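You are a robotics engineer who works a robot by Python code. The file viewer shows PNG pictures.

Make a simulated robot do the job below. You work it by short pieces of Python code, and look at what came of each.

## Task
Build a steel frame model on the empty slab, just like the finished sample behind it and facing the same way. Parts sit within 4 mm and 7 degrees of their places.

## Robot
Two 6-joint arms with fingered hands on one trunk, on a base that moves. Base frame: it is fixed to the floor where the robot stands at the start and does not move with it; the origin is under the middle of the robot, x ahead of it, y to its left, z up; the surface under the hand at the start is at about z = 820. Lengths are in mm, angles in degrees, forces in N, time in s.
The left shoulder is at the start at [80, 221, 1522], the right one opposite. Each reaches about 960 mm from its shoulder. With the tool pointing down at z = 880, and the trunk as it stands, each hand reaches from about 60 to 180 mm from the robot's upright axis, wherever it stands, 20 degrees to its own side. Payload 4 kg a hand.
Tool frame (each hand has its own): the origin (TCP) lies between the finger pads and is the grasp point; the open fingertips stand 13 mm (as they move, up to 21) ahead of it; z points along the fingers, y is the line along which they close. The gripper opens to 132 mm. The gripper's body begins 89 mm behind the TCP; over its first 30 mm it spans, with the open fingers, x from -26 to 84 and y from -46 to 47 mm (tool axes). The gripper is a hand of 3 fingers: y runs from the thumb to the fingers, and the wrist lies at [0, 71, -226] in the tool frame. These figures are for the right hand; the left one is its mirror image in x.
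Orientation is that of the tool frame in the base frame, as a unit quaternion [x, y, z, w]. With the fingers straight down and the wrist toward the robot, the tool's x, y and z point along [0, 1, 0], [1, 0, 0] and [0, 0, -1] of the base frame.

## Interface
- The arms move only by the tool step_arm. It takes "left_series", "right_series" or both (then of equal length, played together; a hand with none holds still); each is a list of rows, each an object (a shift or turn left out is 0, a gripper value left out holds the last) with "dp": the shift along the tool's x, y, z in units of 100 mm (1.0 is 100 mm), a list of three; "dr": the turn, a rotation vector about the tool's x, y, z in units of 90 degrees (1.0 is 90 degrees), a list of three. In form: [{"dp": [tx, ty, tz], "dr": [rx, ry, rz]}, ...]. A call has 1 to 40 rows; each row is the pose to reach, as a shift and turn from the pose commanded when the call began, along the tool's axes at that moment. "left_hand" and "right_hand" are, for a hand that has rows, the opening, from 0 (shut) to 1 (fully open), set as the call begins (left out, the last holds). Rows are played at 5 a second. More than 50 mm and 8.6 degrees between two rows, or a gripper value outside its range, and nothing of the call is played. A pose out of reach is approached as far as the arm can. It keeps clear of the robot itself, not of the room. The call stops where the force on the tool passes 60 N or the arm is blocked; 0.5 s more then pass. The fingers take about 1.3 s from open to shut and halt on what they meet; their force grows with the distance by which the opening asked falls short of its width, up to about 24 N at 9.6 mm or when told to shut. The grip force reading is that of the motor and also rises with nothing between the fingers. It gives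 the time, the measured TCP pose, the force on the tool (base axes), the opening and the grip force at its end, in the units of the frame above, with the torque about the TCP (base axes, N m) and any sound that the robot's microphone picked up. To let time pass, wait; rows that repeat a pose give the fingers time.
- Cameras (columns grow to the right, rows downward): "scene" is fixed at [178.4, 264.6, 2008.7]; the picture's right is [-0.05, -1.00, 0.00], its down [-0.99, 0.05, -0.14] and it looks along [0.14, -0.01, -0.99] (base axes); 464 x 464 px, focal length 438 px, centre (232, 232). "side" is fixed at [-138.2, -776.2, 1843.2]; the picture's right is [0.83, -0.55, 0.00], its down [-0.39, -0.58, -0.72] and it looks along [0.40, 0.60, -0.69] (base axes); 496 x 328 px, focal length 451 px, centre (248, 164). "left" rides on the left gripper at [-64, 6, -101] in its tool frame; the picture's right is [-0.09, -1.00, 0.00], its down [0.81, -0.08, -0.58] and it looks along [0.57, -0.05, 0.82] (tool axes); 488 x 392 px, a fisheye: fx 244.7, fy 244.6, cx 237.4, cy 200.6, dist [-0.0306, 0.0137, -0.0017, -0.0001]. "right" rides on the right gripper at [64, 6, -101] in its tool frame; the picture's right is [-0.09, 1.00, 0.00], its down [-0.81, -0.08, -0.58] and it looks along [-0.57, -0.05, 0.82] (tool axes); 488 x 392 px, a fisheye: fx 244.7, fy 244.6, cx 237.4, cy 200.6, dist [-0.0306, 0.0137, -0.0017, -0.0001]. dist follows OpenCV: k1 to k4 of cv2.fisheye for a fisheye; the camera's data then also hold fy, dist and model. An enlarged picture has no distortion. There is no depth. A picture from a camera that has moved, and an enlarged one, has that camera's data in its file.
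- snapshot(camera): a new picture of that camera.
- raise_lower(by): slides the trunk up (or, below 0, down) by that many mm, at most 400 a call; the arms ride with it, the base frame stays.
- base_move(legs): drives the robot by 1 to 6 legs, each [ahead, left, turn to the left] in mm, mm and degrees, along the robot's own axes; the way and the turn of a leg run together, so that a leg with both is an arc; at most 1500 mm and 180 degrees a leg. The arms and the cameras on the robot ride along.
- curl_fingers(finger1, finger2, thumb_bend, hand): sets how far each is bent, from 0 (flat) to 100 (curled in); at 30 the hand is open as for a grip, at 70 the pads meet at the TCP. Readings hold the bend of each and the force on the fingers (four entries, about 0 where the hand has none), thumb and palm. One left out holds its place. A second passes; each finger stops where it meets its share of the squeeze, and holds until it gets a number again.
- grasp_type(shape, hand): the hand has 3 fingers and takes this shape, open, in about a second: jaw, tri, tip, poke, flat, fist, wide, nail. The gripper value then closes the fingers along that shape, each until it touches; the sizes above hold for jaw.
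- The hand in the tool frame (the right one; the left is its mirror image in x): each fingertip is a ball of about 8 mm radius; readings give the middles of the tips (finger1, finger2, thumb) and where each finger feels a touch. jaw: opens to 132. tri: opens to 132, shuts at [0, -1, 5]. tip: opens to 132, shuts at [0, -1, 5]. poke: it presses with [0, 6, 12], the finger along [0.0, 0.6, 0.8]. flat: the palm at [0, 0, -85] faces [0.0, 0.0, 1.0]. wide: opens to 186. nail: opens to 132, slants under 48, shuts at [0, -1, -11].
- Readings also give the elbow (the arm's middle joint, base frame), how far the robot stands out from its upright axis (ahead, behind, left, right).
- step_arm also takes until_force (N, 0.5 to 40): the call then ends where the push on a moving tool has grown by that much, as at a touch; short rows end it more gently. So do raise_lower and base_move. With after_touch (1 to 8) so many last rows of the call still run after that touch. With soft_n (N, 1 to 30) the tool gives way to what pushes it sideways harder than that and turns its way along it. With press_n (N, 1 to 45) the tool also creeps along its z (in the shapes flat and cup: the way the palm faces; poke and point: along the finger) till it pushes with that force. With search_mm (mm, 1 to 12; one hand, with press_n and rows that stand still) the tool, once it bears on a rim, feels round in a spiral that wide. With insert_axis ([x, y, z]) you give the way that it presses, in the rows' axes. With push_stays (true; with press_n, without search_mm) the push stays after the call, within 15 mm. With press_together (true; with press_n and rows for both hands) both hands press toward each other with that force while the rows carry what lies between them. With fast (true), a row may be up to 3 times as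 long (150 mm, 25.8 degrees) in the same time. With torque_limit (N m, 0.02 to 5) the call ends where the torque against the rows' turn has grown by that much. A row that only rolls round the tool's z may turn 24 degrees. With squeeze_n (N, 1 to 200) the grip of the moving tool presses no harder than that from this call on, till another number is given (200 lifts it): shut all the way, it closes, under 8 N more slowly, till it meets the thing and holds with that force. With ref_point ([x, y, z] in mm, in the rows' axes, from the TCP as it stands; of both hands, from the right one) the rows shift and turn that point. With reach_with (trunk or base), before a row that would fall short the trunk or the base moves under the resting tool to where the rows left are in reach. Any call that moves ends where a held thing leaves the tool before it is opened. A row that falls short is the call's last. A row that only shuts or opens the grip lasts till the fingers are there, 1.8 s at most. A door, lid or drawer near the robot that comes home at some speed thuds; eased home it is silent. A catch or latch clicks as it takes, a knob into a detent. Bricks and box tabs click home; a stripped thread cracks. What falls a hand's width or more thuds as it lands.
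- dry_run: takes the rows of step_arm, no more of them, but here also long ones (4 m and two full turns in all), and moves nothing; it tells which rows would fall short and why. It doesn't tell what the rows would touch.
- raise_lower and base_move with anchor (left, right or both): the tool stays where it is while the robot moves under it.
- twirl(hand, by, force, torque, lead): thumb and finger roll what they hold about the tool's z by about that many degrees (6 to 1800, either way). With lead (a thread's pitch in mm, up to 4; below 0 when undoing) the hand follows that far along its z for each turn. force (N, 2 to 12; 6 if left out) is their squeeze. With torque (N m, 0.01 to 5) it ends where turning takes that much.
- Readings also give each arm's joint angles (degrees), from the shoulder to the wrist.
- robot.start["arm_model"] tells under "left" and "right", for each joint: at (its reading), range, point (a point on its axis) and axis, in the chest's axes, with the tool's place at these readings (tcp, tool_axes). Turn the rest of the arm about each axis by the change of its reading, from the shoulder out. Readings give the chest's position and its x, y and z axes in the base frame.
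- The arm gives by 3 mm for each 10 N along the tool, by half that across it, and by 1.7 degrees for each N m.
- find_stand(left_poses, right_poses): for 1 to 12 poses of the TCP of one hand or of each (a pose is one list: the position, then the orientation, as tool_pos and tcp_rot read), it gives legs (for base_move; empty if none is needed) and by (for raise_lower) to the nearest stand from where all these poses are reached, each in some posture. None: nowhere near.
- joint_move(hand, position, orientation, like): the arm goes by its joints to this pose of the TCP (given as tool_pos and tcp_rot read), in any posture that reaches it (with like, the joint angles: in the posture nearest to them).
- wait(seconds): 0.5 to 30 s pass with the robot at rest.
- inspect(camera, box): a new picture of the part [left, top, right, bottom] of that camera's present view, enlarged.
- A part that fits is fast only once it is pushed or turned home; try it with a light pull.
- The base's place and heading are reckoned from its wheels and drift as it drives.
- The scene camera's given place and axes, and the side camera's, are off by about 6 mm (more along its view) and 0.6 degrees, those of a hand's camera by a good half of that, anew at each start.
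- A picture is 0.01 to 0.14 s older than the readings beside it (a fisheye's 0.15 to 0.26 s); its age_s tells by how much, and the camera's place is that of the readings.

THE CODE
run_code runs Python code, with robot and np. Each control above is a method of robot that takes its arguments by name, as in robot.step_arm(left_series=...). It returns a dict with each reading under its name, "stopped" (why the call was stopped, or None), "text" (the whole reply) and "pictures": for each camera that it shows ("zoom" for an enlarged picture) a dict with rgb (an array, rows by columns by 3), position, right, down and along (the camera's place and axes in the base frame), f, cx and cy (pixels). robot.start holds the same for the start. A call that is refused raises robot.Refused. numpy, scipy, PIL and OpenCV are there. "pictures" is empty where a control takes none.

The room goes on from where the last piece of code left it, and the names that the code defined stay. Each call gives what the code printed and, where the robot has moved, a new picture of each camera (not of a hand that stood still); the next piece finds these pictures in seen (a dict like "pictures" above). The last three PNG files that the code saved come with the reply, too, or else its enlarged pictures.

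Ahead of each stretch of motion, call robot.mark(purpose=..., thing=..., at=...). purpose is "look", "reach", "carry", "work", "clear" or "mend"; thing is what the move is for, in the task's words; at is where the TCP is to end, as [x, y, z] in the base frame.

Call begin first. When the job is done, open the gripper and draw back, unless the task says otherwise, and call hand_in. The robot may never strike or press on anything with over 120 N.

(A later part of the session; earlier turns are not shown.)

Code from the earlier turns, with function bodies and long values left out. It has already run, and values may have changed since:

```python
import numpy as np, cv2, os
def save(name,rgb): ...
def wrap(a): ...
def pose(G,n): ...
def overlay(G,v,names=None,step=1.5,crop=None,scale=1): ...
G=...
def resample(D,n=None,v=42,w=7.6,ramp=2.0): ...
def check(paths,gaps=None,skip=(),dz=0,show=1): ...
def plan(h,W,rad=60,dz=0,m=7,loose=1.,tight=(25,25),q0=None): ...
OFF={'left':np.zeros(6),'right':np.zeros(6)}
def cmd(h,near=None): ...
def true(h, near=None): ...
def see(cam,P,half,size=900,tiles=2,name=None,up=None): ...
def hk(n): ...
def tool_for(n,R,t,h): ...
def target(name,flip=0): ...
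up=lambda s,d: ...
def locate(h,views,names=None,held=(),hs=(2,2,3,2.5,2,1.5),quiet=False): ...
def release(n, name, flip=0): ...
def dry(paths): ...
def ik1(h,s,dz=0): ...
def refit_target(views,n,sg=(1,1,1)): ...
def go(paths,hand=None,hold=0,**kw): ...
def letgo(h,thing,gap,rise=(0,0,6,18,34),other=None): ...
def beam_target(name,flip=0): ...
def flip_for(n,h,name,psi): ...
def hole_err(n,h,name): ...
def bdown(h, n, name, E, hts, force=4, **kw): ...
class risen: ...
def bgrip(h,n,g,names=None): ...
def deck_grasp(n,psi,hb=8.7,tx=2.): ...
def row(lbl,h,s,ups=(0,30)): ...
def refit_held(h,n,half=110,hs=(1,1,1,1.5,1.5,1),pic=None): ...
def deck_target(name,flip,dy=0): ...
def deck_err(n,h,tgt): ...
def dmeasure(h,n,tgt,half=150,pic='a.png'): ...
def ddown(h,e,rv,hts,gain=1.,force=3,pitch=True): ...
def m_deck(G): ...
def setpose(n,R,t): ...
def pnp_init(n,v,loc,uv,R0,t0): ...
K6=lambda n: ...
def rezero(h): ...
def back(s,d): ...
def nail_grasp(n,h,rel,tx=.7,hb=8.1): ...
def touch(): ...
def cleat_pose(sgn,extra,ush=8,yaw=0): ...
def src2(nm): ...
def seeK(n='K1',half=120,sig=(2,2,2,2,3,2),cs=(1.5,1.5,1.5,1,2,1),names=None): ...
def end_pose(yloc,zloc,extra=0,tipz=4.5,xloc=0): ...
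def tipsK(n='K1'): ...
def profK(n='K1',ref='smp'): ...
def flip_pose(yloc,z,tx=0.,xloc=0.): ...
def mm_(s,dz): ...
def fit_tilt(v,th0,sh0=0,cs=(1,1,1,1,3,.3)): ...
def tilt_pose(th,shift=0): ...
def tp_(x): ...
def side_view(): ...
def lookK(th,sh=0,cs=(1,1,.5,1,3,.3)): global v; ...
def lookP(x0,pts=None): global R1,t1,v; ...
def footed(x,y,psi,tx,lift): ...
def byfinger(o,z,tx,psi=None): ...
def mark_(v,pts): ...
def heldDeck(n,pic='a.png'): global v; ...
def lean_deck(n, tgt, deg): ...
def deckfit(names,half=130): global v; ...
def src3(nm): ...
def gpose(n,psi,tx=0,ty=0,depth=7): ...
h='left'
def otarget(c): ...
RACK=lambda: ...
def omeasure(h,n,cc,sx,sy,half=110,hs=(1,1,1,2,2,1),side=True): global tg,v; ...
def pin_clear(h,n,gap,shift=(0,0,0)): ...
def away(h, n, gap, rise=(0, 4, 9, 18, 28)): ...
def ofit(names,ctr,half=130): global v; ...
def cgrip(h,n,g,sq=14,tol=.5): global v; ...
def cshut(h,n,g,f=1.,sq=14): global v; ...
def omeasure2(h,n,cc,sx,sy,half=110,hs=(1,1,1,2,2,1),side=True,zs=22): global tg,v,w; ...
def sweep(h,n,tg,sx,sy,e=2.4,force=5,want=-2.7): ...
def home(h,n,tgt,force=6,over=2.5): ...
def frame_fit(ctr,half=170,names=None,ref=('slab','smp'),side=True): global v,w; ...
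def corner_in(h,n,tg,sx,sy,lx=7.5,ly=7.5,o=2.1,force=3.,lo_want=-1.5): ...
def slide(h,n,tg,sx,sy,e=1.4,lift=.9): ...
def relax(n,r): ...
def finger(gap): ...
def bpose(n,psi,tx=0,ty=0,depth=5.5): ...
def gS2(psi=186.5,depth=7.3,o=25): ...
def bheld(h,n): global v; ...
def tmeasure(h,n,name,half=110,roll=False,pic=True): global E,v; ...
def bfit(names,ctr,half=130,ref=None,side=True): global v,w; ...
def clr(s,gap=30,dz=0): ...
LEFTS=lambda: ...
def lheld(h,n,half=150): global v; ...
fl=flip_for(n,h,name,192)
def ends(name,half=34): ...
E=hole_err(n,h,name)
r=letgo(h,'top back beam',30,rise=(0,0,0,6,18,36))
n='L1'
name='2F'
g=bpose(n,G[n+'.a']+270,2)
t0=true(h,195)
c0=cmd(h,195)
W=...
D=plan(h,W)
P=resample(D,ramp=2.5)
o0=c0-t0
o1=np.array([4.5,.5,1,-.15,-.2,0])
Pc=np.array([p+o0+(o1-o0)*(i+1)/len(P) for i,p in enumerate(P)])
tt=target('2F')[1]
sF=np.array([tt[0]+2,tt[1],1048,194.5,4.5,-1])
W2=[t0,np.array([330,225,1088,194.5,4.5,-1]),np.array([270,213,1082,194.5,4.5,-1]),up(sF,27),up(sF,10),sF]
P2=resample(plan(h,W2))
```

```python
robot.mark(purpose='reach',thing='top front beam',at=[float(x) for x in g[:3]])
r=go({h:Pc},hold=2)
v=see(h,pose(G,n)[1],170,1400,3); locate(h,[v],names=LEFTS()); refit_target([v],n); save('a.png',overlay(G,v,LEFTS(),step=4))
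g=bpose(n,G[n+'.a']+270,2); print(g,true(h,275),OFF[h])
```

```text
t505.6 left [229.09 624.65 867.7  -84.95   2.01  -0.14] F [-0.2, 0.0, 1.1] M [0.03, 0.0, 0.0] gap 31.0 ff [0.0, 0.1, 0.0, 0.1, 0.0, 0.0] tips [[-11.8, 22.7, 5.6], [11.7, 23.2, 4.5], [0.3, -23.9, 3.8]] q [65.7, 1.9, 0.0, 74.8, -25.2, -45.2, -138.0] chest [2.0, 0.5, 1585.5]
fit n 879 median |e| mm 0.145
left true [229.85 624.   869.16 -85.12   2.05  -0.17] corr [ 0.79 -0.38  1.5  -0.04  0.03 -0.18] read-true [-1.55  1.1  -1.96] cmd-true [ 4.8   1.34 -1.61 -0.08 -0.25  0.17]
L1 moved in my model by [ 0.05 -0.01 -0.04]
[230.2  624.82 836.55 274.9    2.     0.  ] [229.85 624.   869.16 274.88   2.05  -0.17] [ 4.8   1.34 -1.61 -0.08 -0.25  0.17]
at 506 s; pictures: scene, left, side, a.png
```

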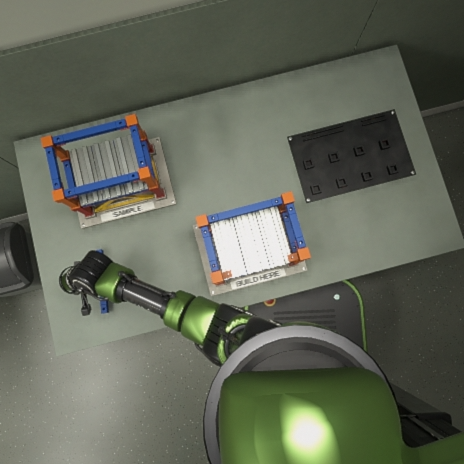

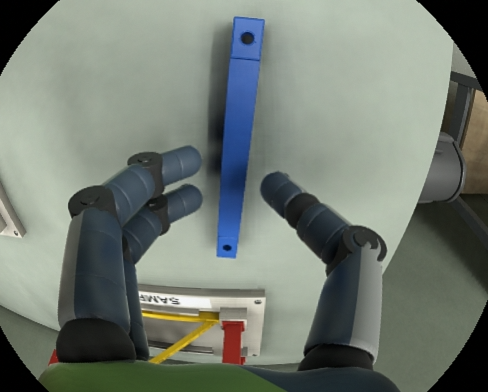

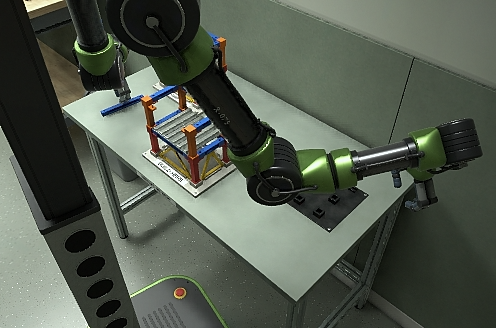

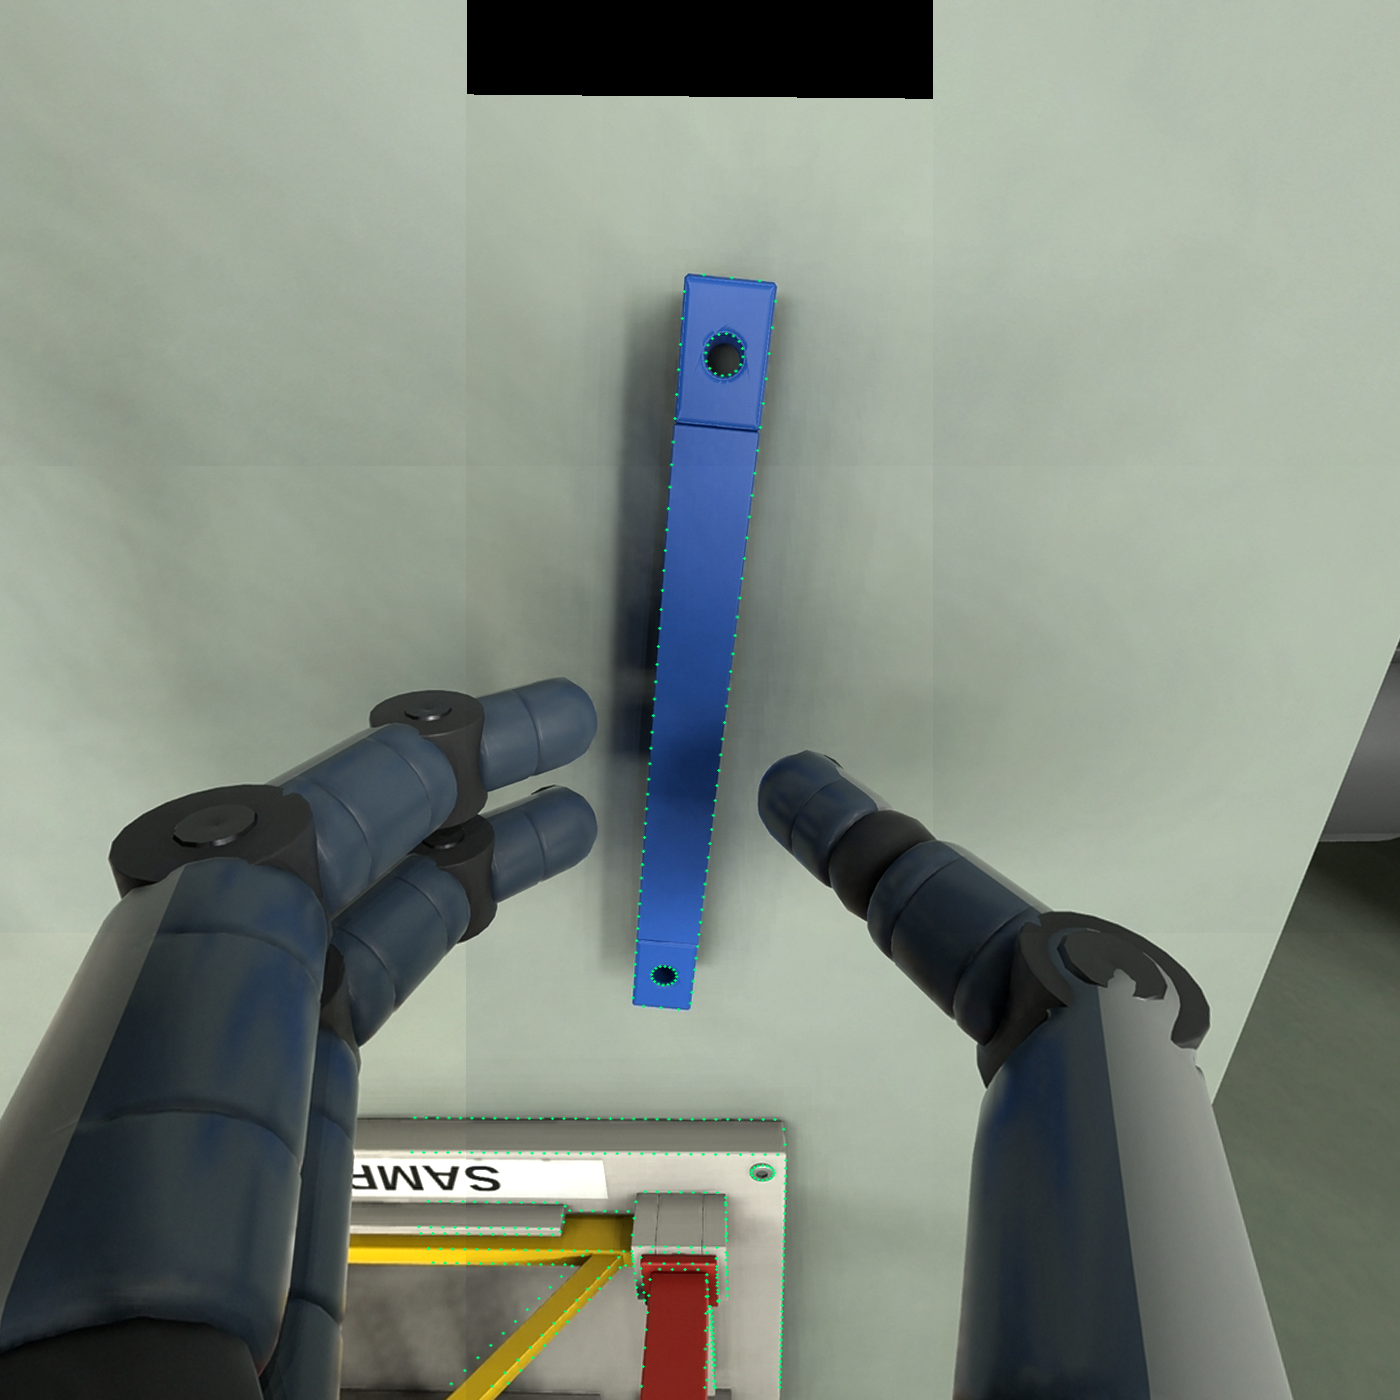

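```python
OFF[h]=OFF[h]+[-.4,-1.2,0,0,0,0]
ok=bgrip(h,n,g,names=LEFTS()); print(ok)
```

```text
{'left m': (30.2, 0), 'left': (3.8, 'table', 4), 'arms': (302, 0)}
t507.5 left [229.58 627.69 836.04 -85.1    1.83  -0.2 ] F [-0.5, 0.0, 2.7] M [0.09, -0.02, 0.04] gap 29.5 ff [0.0, 0.0, 0.0, 0.0, 2.8, 0.1] tips [[-11.8, 22.7, 5.6], [11.7, 23.2, 4.5], [0.3, -23.9, 3.8]] q [65.8, 4.3, 0.0, 66.0, -28.5, -39.3, -133.7] chest [1.8, 0.2, 1585.6]
fit n 665 median |e| mm 0.119
left true [229.37 625.12 835.51 -85.16   1.86  -0.17] corr [-0.28 -2.45 -0.56 -0.04 -0.04 -0.05] read-true [-0.37  1.88  0.49] cmd-true [ 5.23 -0.16 -0.57 -0.03 -0.12  0.34]
tool off by (tool axes) [-0.8  -0.4   1.03] [-0.06 -0.14 -0.17]
t509.4 left [228.94 624.49 833.72 -85.11   1.95  -0.12] F [0.2, -1.0, -0.3] M [0.01, -0.02, 0.0] gap 8.8 ff [6.9, 8.6, 0.1, 0.1, 15.1, 0.0] tips [[-12.0, 13.0, 4.7], [11.8, 10.4, 5.2], [0.0, -10.1, 2.9]] q [65.8, 4.3, 0.0, 65.7, -28.3, -39.2, -133.8] chest [2.0, 0.6, 1585.5]
fit n 523 median |e| mm 0.214
left true [229.52 624.42 834.45 -85.14   1.96  -0.18] corr [ 0.68  0.01  0.79 -0.02  0.06 -0.04] read-true [0.38 1.88 0.35] cmd-true [ 5.08  0.54  0.5  -0.04 -0.22  0.35]
in hand [ 0.75 -0.68 14.37]
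fit n 360 median |e| mm 0.081
L1 held [-2.36  1.09 10.15  1.52 -1.14 -2.87] sd [0.18 0.04 0.2  0.16 0.16 0.02]
True
at 509 s; pictures: scene, left, side, b.png
```

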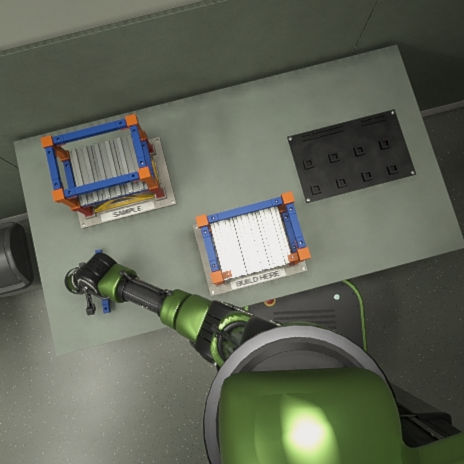

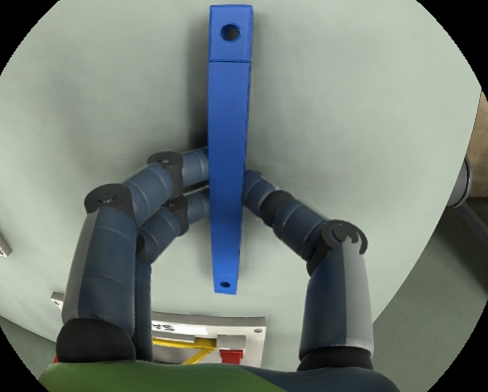

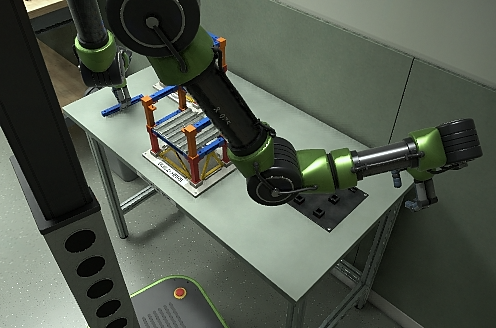

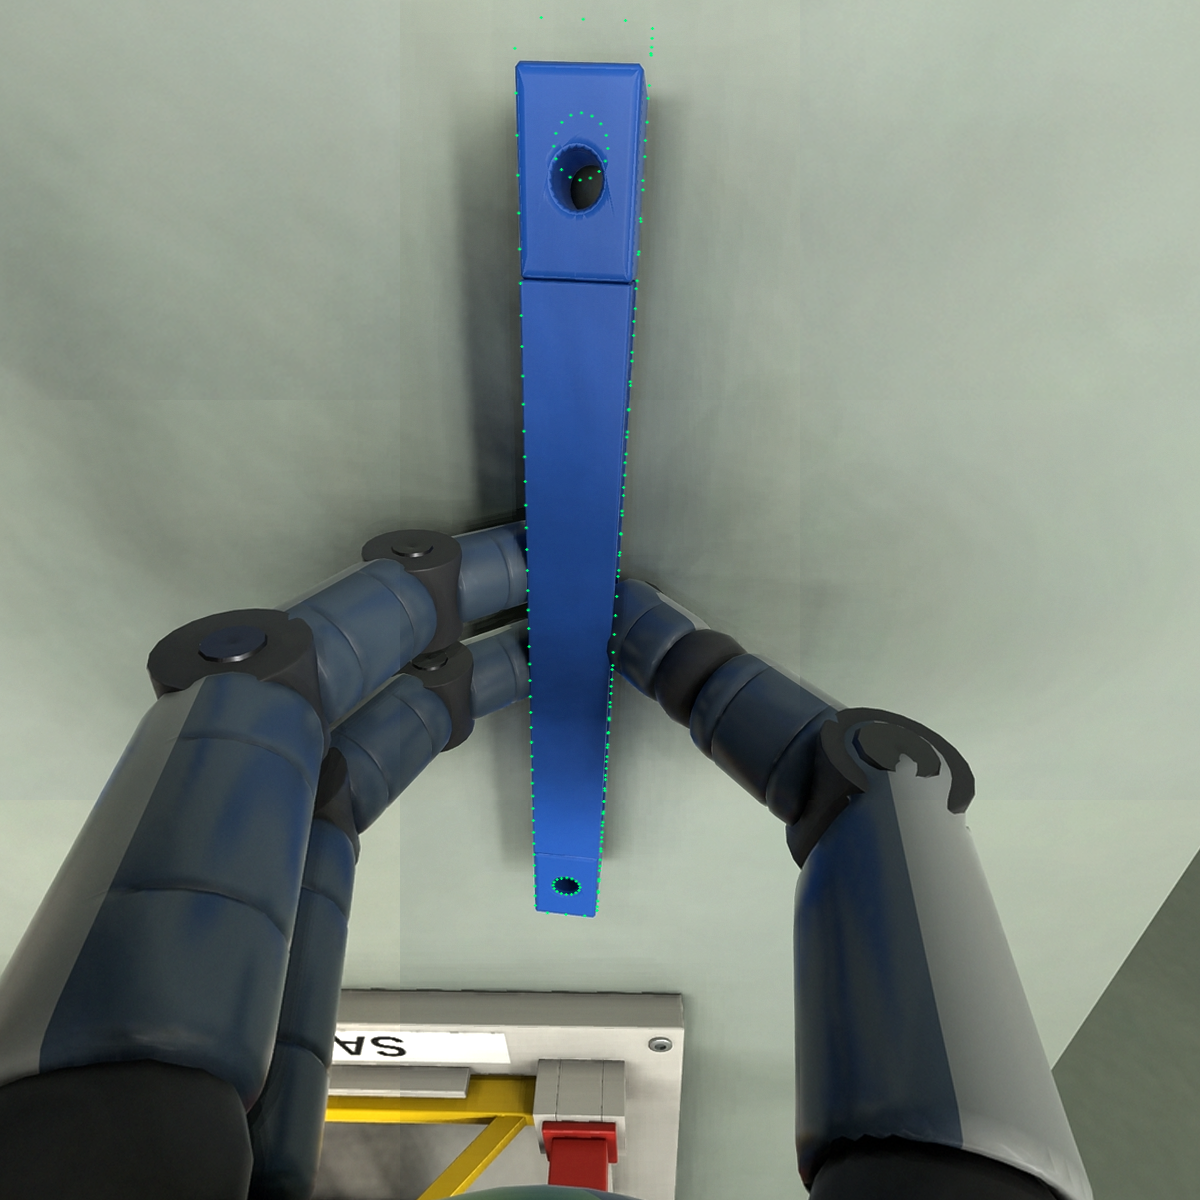

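```python
ks=hk(n)
for k,val in zip(ks,(.7,.5,12.9,7.,0,-2.9)): G[k]=val
fl=flip_for(n,h,name,192); sT=tool_for(n,*beam_target(name,fl),h); print(fl,sT)
robot.mark(purpose='carry',thing='top front beam',at=[float(x) for x in sT[:3]])
c=cmd(h,275); go({h:np.array([up(c,3),up(c,9),up(c,20)])})
bheld(h,n); bheld(h,n); lheld(h,n,120); save('b.png',overlay(G,v,[n],step=3))
```

```text
180 [ 242.    208.66 1048.02 -170.71    7.      0.18]
t510.6 left [227.33 624.8  855.91 -85.16   1.9   -0.13] F [-0.1, -0.3, -0.1] M [-0.03, 0.0, -0.02] gap 8.2 ff [7.2, 8.1, 0.0, 0.0, 14.8, 0.0] tips [[-12.0, 13.0, 4.7], [11.8, 10.4, 5.2], [0.0, -10.1, 2.9]] q [65.9, 2.6, 0.0, 71.6, -26.2, -42.9, -136.7] chest [1.9, 0.4, 1585.5]
L1 roll more by -1.5 dx 0.0 score 11.6 median 3.9 n 24
held [ 0.75  0.61 14.2   5.44  0.02 -2.72]
L1 roll more by -0.5 dx 0.2 score 11.5 median 4.0 n 24
held [ 0.64  0.59 13.52  4.92 -0.48 -2.63]
held [ 0.76  0.5  13.02  4.92 -0.93 -2.62] [0.06 0.02 0.15 0.02 0.13 0.02]
at 511 s; pictures: scene, left, side, a.png, b.png
```

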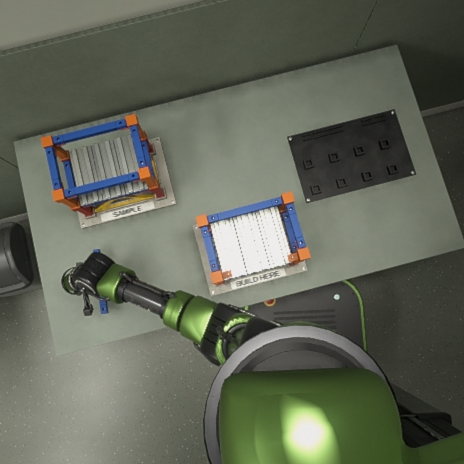

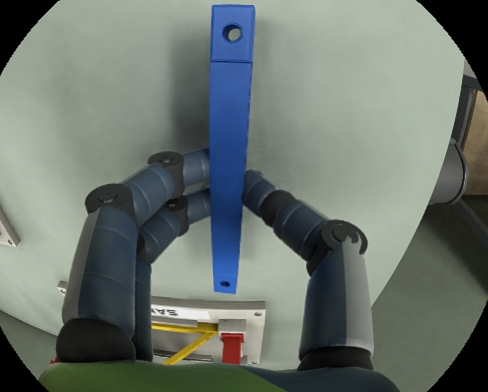

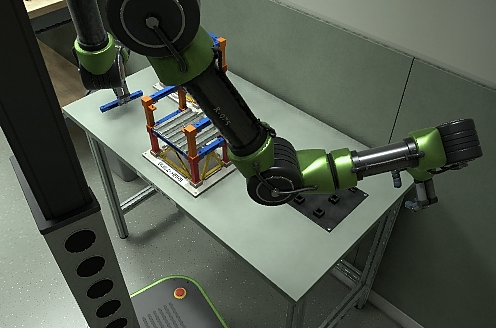

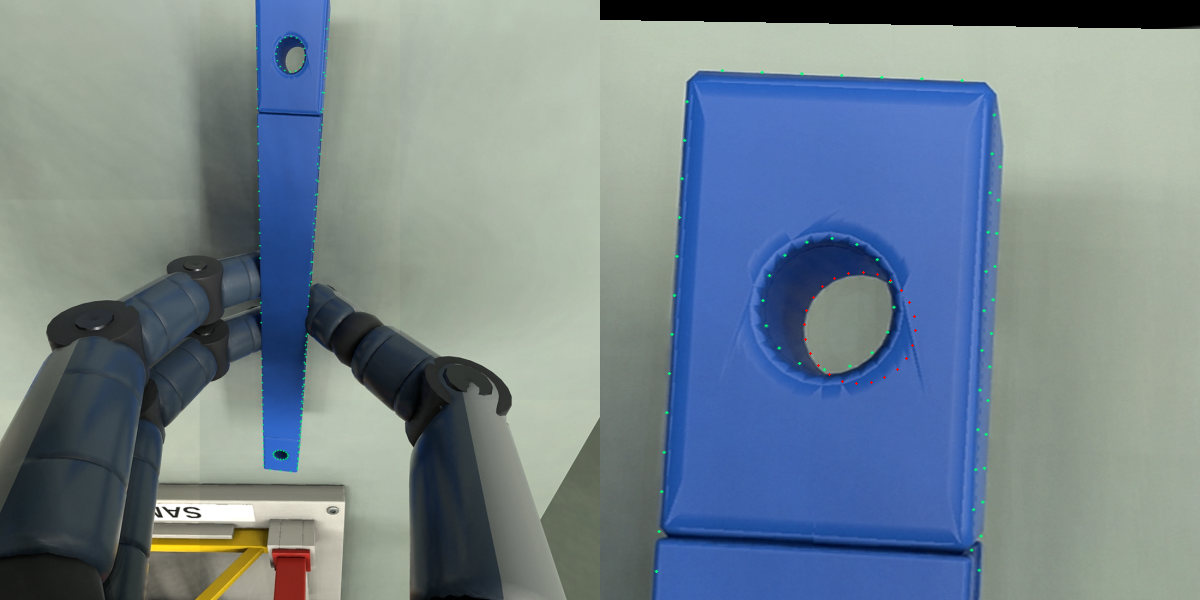

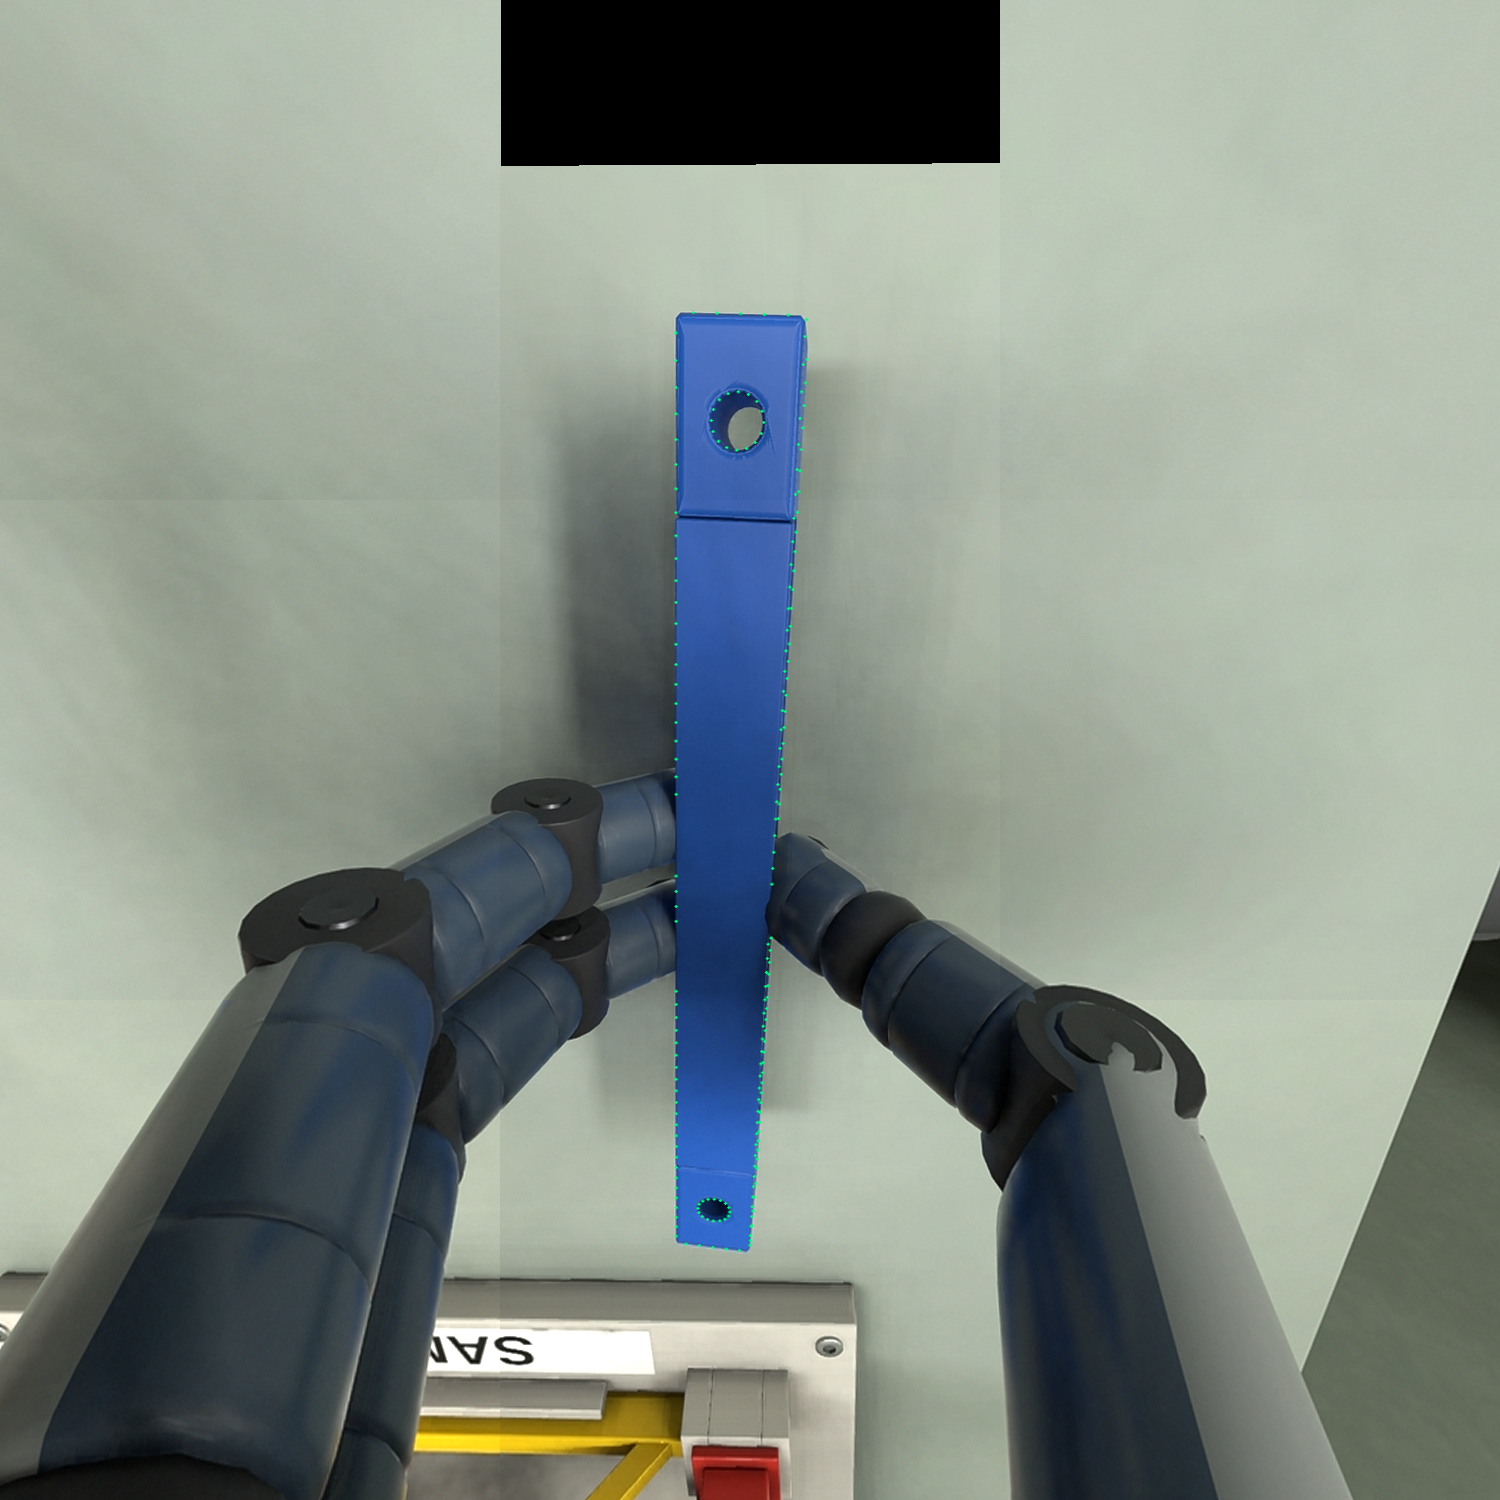

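```python
lheld(h,n,120)
fl=flip_for(n,h,name,192); sT=tool_for(n,*beam_target(name,fl),h); sT[3]=190+wrap(sT[3]-190); hT=up(sT,28); print(fl,sT)
t0=true(h,275); c0=cmd(h,275)
W=[t0,np.array([236,608,950,270,2,0.]),np.array([262,510,1070,252,3,0.]),np.array([312,380,1104,226,4,0]),np.array([316,280,1100,204,5,.5]),np.array([280,222,1087,192,sT[4],sT[5]]),hT]
D=plan(h,W,m=4); P=resample(D,ramp=2.5); print(len(P)); check({h:P},{h:9},skip=[n],show=1)
o0=c0-t0; o1=np.array([5,0,2.5,-.15,-.2,0]); print(o0)
Pc=np.array([p+o0+(o1-o0)*(i+1)/len(P) for i,p in enumerate(P)]); print(dry({h:Pc}))
```

```text
held [ 0.76  0.5  13.02  4.92 -0.92 -2.62] [0.06 0.02 0.15 0.02 0.13 0.02]
180 [ 241.49  208.84 1048.2   189.54    4.9     1.03]
18
 0 | l [228 623 864 274   2   0] q[  66    2   74  -25  -45 -138] m 30   32 table held   29 table | arms 302
 1 | l [230 619 889 273   2   0] q[  65    0   81  -23  -48 -142] m 28   56 table held   54 table | arms 302
 2 | l [234 609 926 271   2   0] q[  64   -3   90  -20  -54 -147] m 25   91 p_oFL held   92 table | arms 302
 3 | l [239 592 964 268   2   0] q[  63   -5   99  -17  -60 -151] m 21  102 p_oFL held   94 s_rFL | arms 302
 4 | l [246 569 998 264   3   0] q[  61   -8  107  -15  -65 -155] m 17  113 p_oFL held   98 s_kL | arms 302
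 5 | l [ 255  544 1029  259    3    0] q[  58  -10  115  -14  -70 -158] m 14  125 p_oFL held   92 s_2F | arms 301
 6 | l [ 267  514 1056  254    4   -1] q[  54  -12  121  -13  -75 -160] m 12  135 s_2F held   90 s_2F | arms 300
 7 | l [ 281  481 1076  248    5   -1] q[  48  -13  126  -12  -79 -162] m 10  114 p_oBL held   84 s_oFR | arms 300
 8 | l [ 296  445 1089  240    6   -2] q[  42  -15  129  -12  -83 -164] m  8   85 p_oBL held   55 p_oBL | arms 300
 9 | l [ 309  411 1097  233    7   -2] q[  36  -15  131  -11  -85 -165] m  7   59 p_oBL held   30 p_oBL | arms 300
10 | l [ 320  379 1101  226    8   -3] q[  29  -16  133  -11  -87 -167] m  5   40 p_oBL held   29 p_oBL | arms 300
11 | l [ 329  346 1104  218    8   -3] q[  22  -17  134  -11  -87 -167] m  5   36 p_oBL held   32 p_oBL | arms 301
12 | l [ 334  314 1104  211    8   -3] q[  15  -19  136  -10  -86 -168] m  4   35 p_oBL held   33 p_2B | arms 301
13 | l [ 325  279 1100  203    7   -2] q[   9  -23  138  -10  -83 -168] m  4   35 p_2B held   29 p_2B | arms 302
14 | l [ 300  247 1093  197    6   -1] q[   3  -30  141   -9  -77 -167] m  5   44 p_2B held   29 p_2L | arms 302
15 | l [ 271  222 1085  192    5    1] q[  -3  -38  142   -9  -71 -164] m  5   56 p_oFL held   18 p_oFL | arms 302
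16 | l [ 249  211 1078  190    5    1] q[  -7  -42  143  -10  -67 -161] m  4   55 p_oFL held   10 p_oFL | arms 302
17 | l [ 241  209 1076  190    5    1] q[  -9  -44  143  -10  -66 -160] m  4   55 p_oFL held    8 p_oFR | arms 302
{'left m': (3.8, 17), 'left': (31.5, 'table', 0), 'arms': (300, 6)}
[ 7.27  0.16 -0.97 -0.02 -0.16  0.3 ]
['every row is in reach']
True
at 511 s; pictures: scene, side, 3550_zoom.png, 3551_zoom.png, 3552_zoom.png
```

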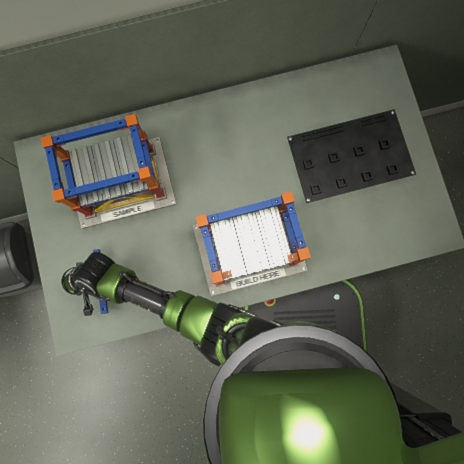

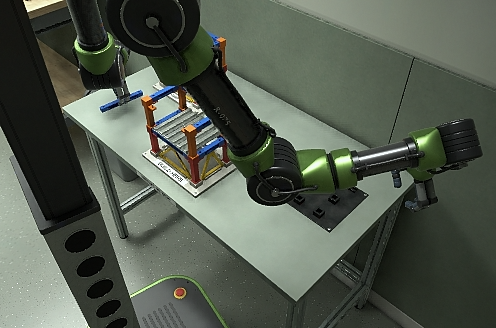

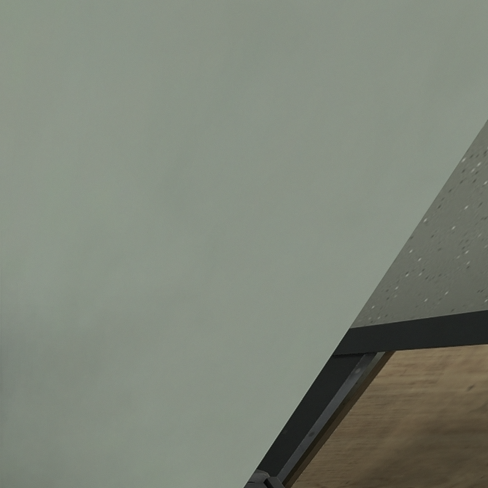

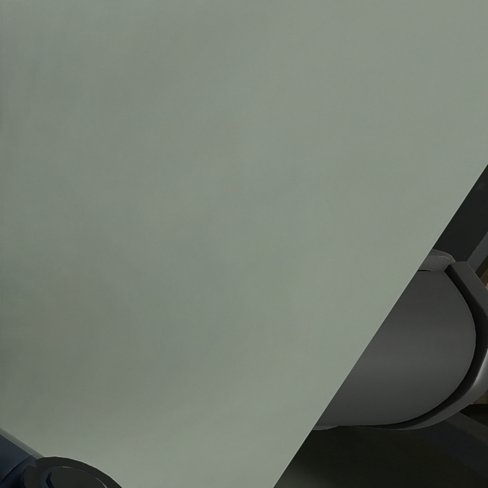

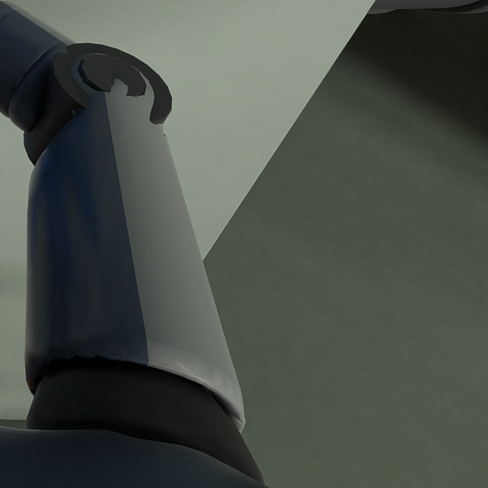

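```python
r=go({h:Pc},hold=2); print(r['stopped']); E=tmeasure(h,n,name,half=150); lheld(h,n,120); E=hole_err(n,h,name); ends(name)
```

```text
t514.6 left [ 243.77  210.6  1081.86 -170.25    4.95    1.33] F [-0.2, -0.8, -0.2] M [-0.02, -0.01, 0.0] gap 7.1 ff [7.5, 8.9, 0.1, 0.0, 16.8, 0.0] tips [[-11.2, 12.2, 5.1], [11.8, 10.4, 5.2], [-0.4, -10.0, 3.7]] q [-7.7, -43.7, 0.0, 144.0, -9.9, -66.4, -161.0] chest [2.6, -0.8, 1586.1]
None
fit n 2332 median |e| mm 0.213
left true [ 245.37  209.51 1081.18 -170.28    4.82    1.05] corr [ 1.52 -1.59 -0.36  0.29 -0.08 -0.06] read-true [-0.67 -0.11 -0.48] cmd-true [ 1.13 -0.67 -2.49 -0.33 -0.12 -0.02]
p_oFL moved in my model by [ 0.12 -0.27  0.14]
p_oFR moved in my model by [0.24 0.73 0.03]
held [ 1.    0.18 13.36  4.91 -1.   -2.46]
hole bottoms vs pins (slab axes, height over the seat) [ 3.88 -1.4  32.56] [ 4.07  0.14 32.7 ] lean [-0.07 -0.06]
held [ 1.01  0.18 13.48  4.9  -0.89 -2.49] [0.05 0.02 0.15 0.02 0.13 0.02]
hole bottoms vs pins (slab axes, height over the seat) [ 3.9  -1.42 32.58] [ 4.01  0.13 32.44] lean [-0.06  0.06]
at 515 s; pictures: scene, left, side, a.png, b.png
```

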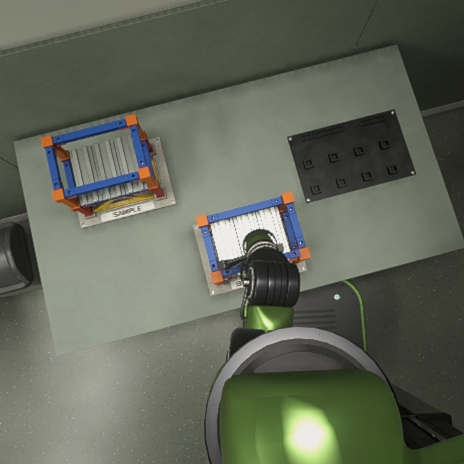

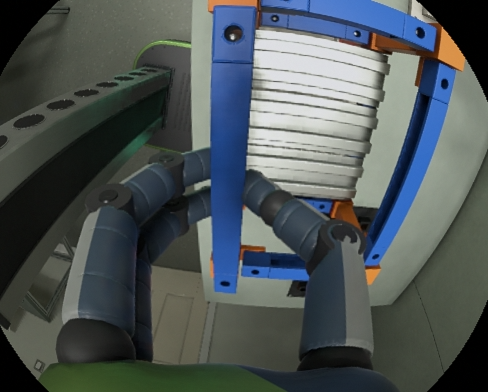

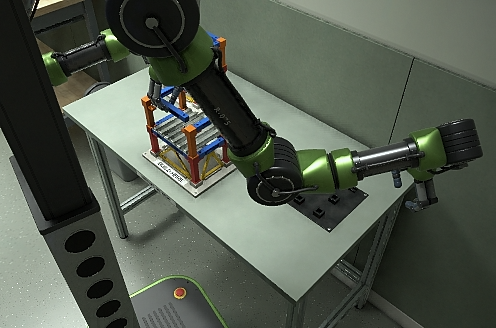

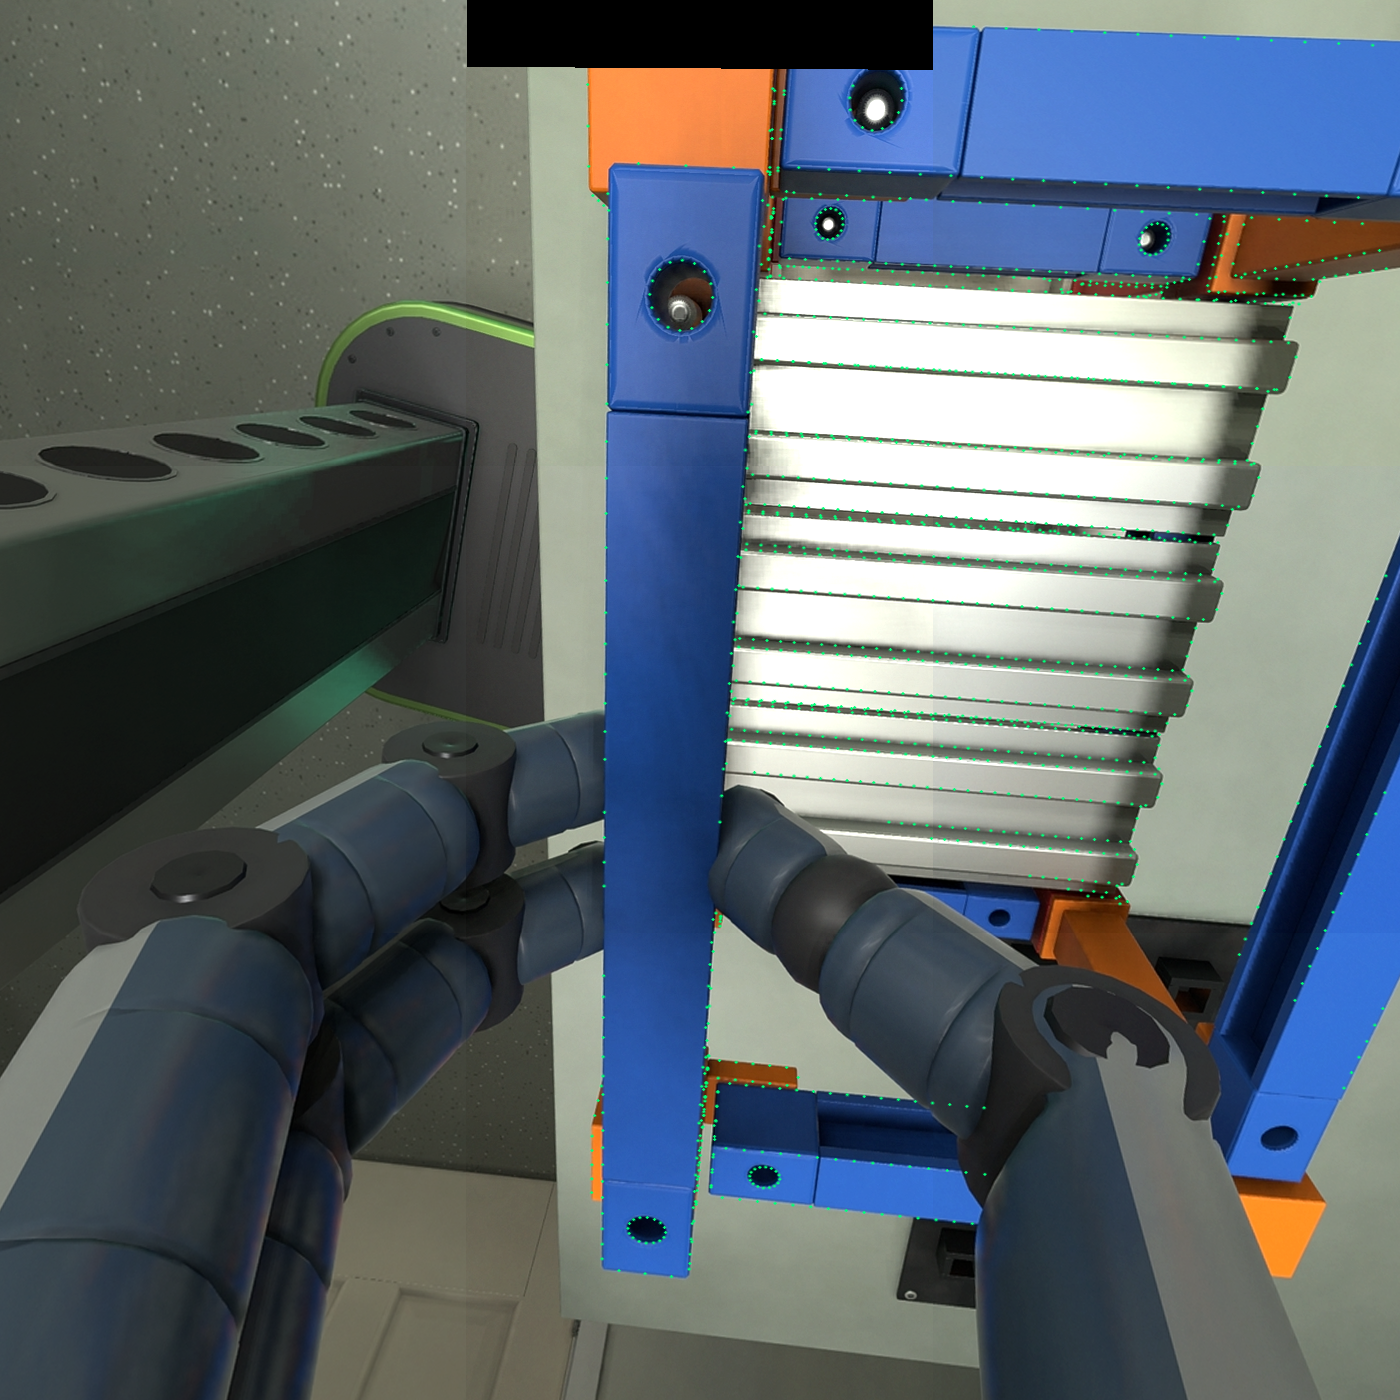

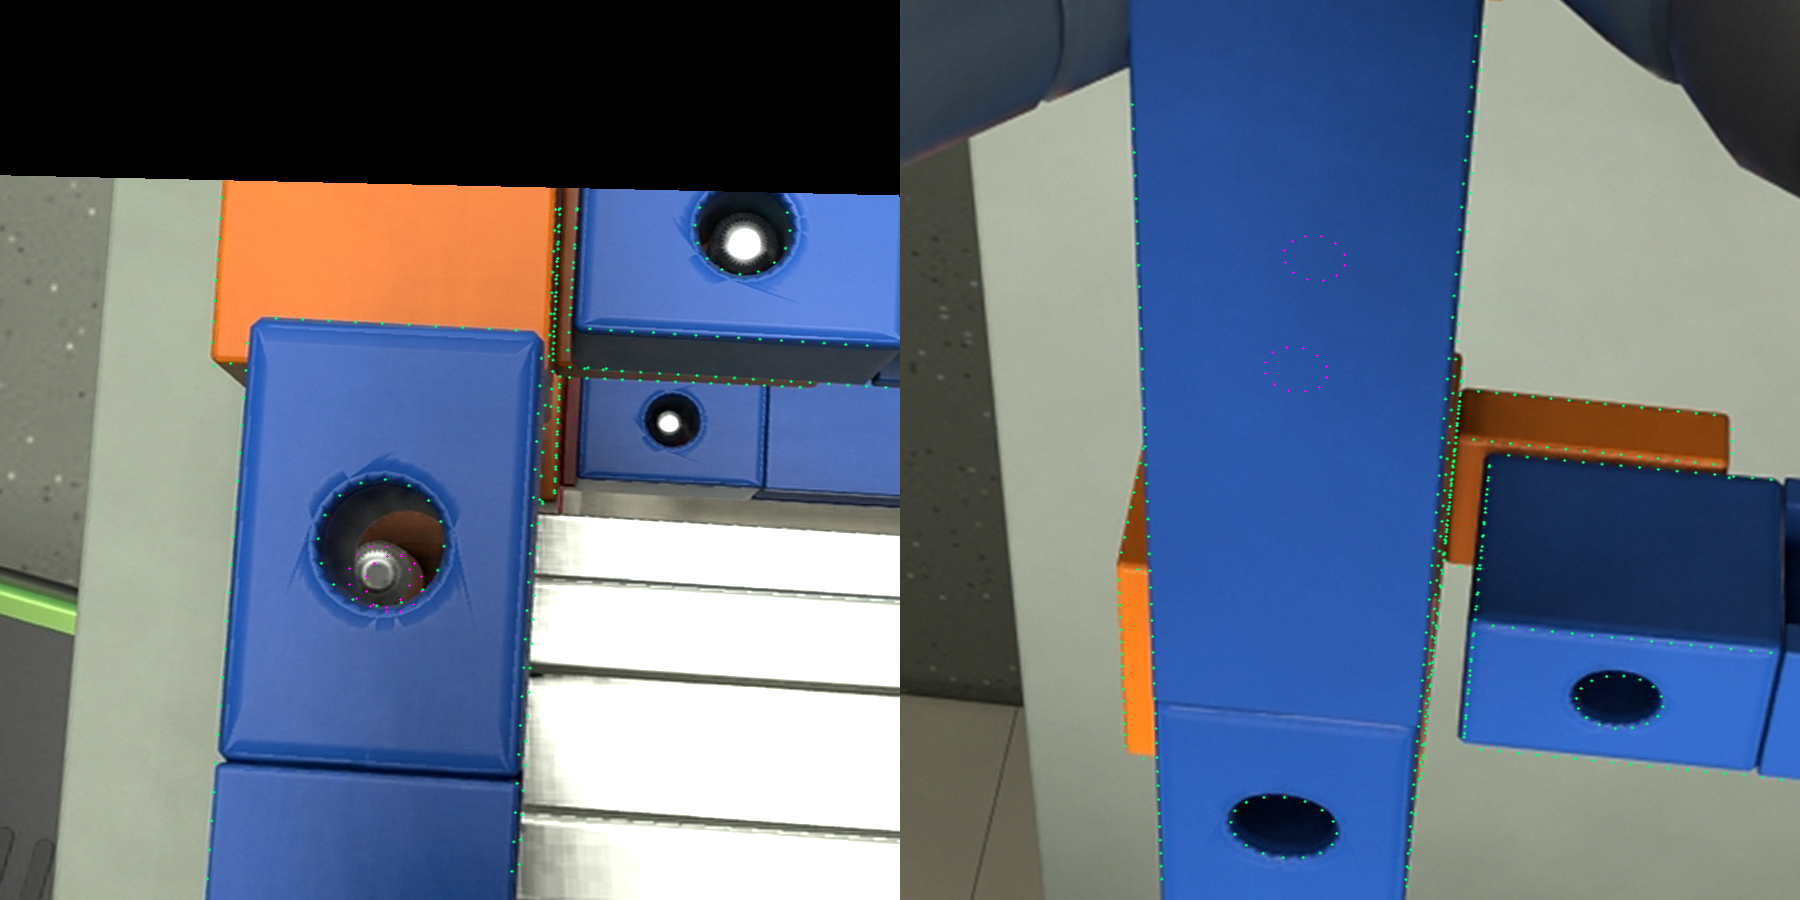

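```python
r=bdown(h,n,name,E,[28,23,19,16],force=3); print(r['stopped'])
E=tmeasure(h,n,name,half=150,pic=False); lheld(h,n,120); E=hole_err(n,h,name); ends(name)
```

```text
shift [-4.   -0.21] yaw 0.04
t515.9 left [ 238.41  210.59 1063.48 -170.28    5.01    1.26] F [0.5, -0.1, -1.1] M [-0.01, 0.02, -0.01] gap 6.9 ff [8.1, 9.8, 0.1, 0.1, 18.2, 0.1] tips [[-12.2, 12.2, 3.6], [11.8, 10.4, 5.2], [-0.4, -10.0, 3.7]] q [-7.7, -44.7, 0.0, 141.3, -10.1, -62.8, -160.3] chest [2.5, -1.0, 1586.1]
None
fit n 2281 median |e| mm 0.207
left true [ 239.62  209.15 1064.43 -170.31    4.98    1.02] corr [ 1.31 -1.85  1.22  0.24  0.02 -0.06] read-true [ 0.38  1.05 -1.43] cmd-true [ 2.87 -0.52 -2.24 -0.26 -0.29  0.02]
p_oFL moved in my model by [ 0.05 -0.02 -0.02]
p_oFR moved in my model by [-0.09  0.42 -0.46]
held [ 0.89 -0.05 13.71  4.9  -1.26 -2.59]
hole bottoms vs pins (slab axes, height over the seat) [-1.77 -0.85 15.04] [-1.59  1.15 15.98] lean [ 0.1  -0.36]
held [ 0.93 -0.07 13.64  4.88 -1.34 -2.6 ] [0.05 0.02 0.15 0.02 0.13 0.02]
hole bottoms vs pins (slab axes, height over the seat) [-1.74 -0.88 15.01] [-1.58  1.11 16.15] lean [ 0.11 -0.44]
at 516 s; pictures: scene, left, side, b.png
```

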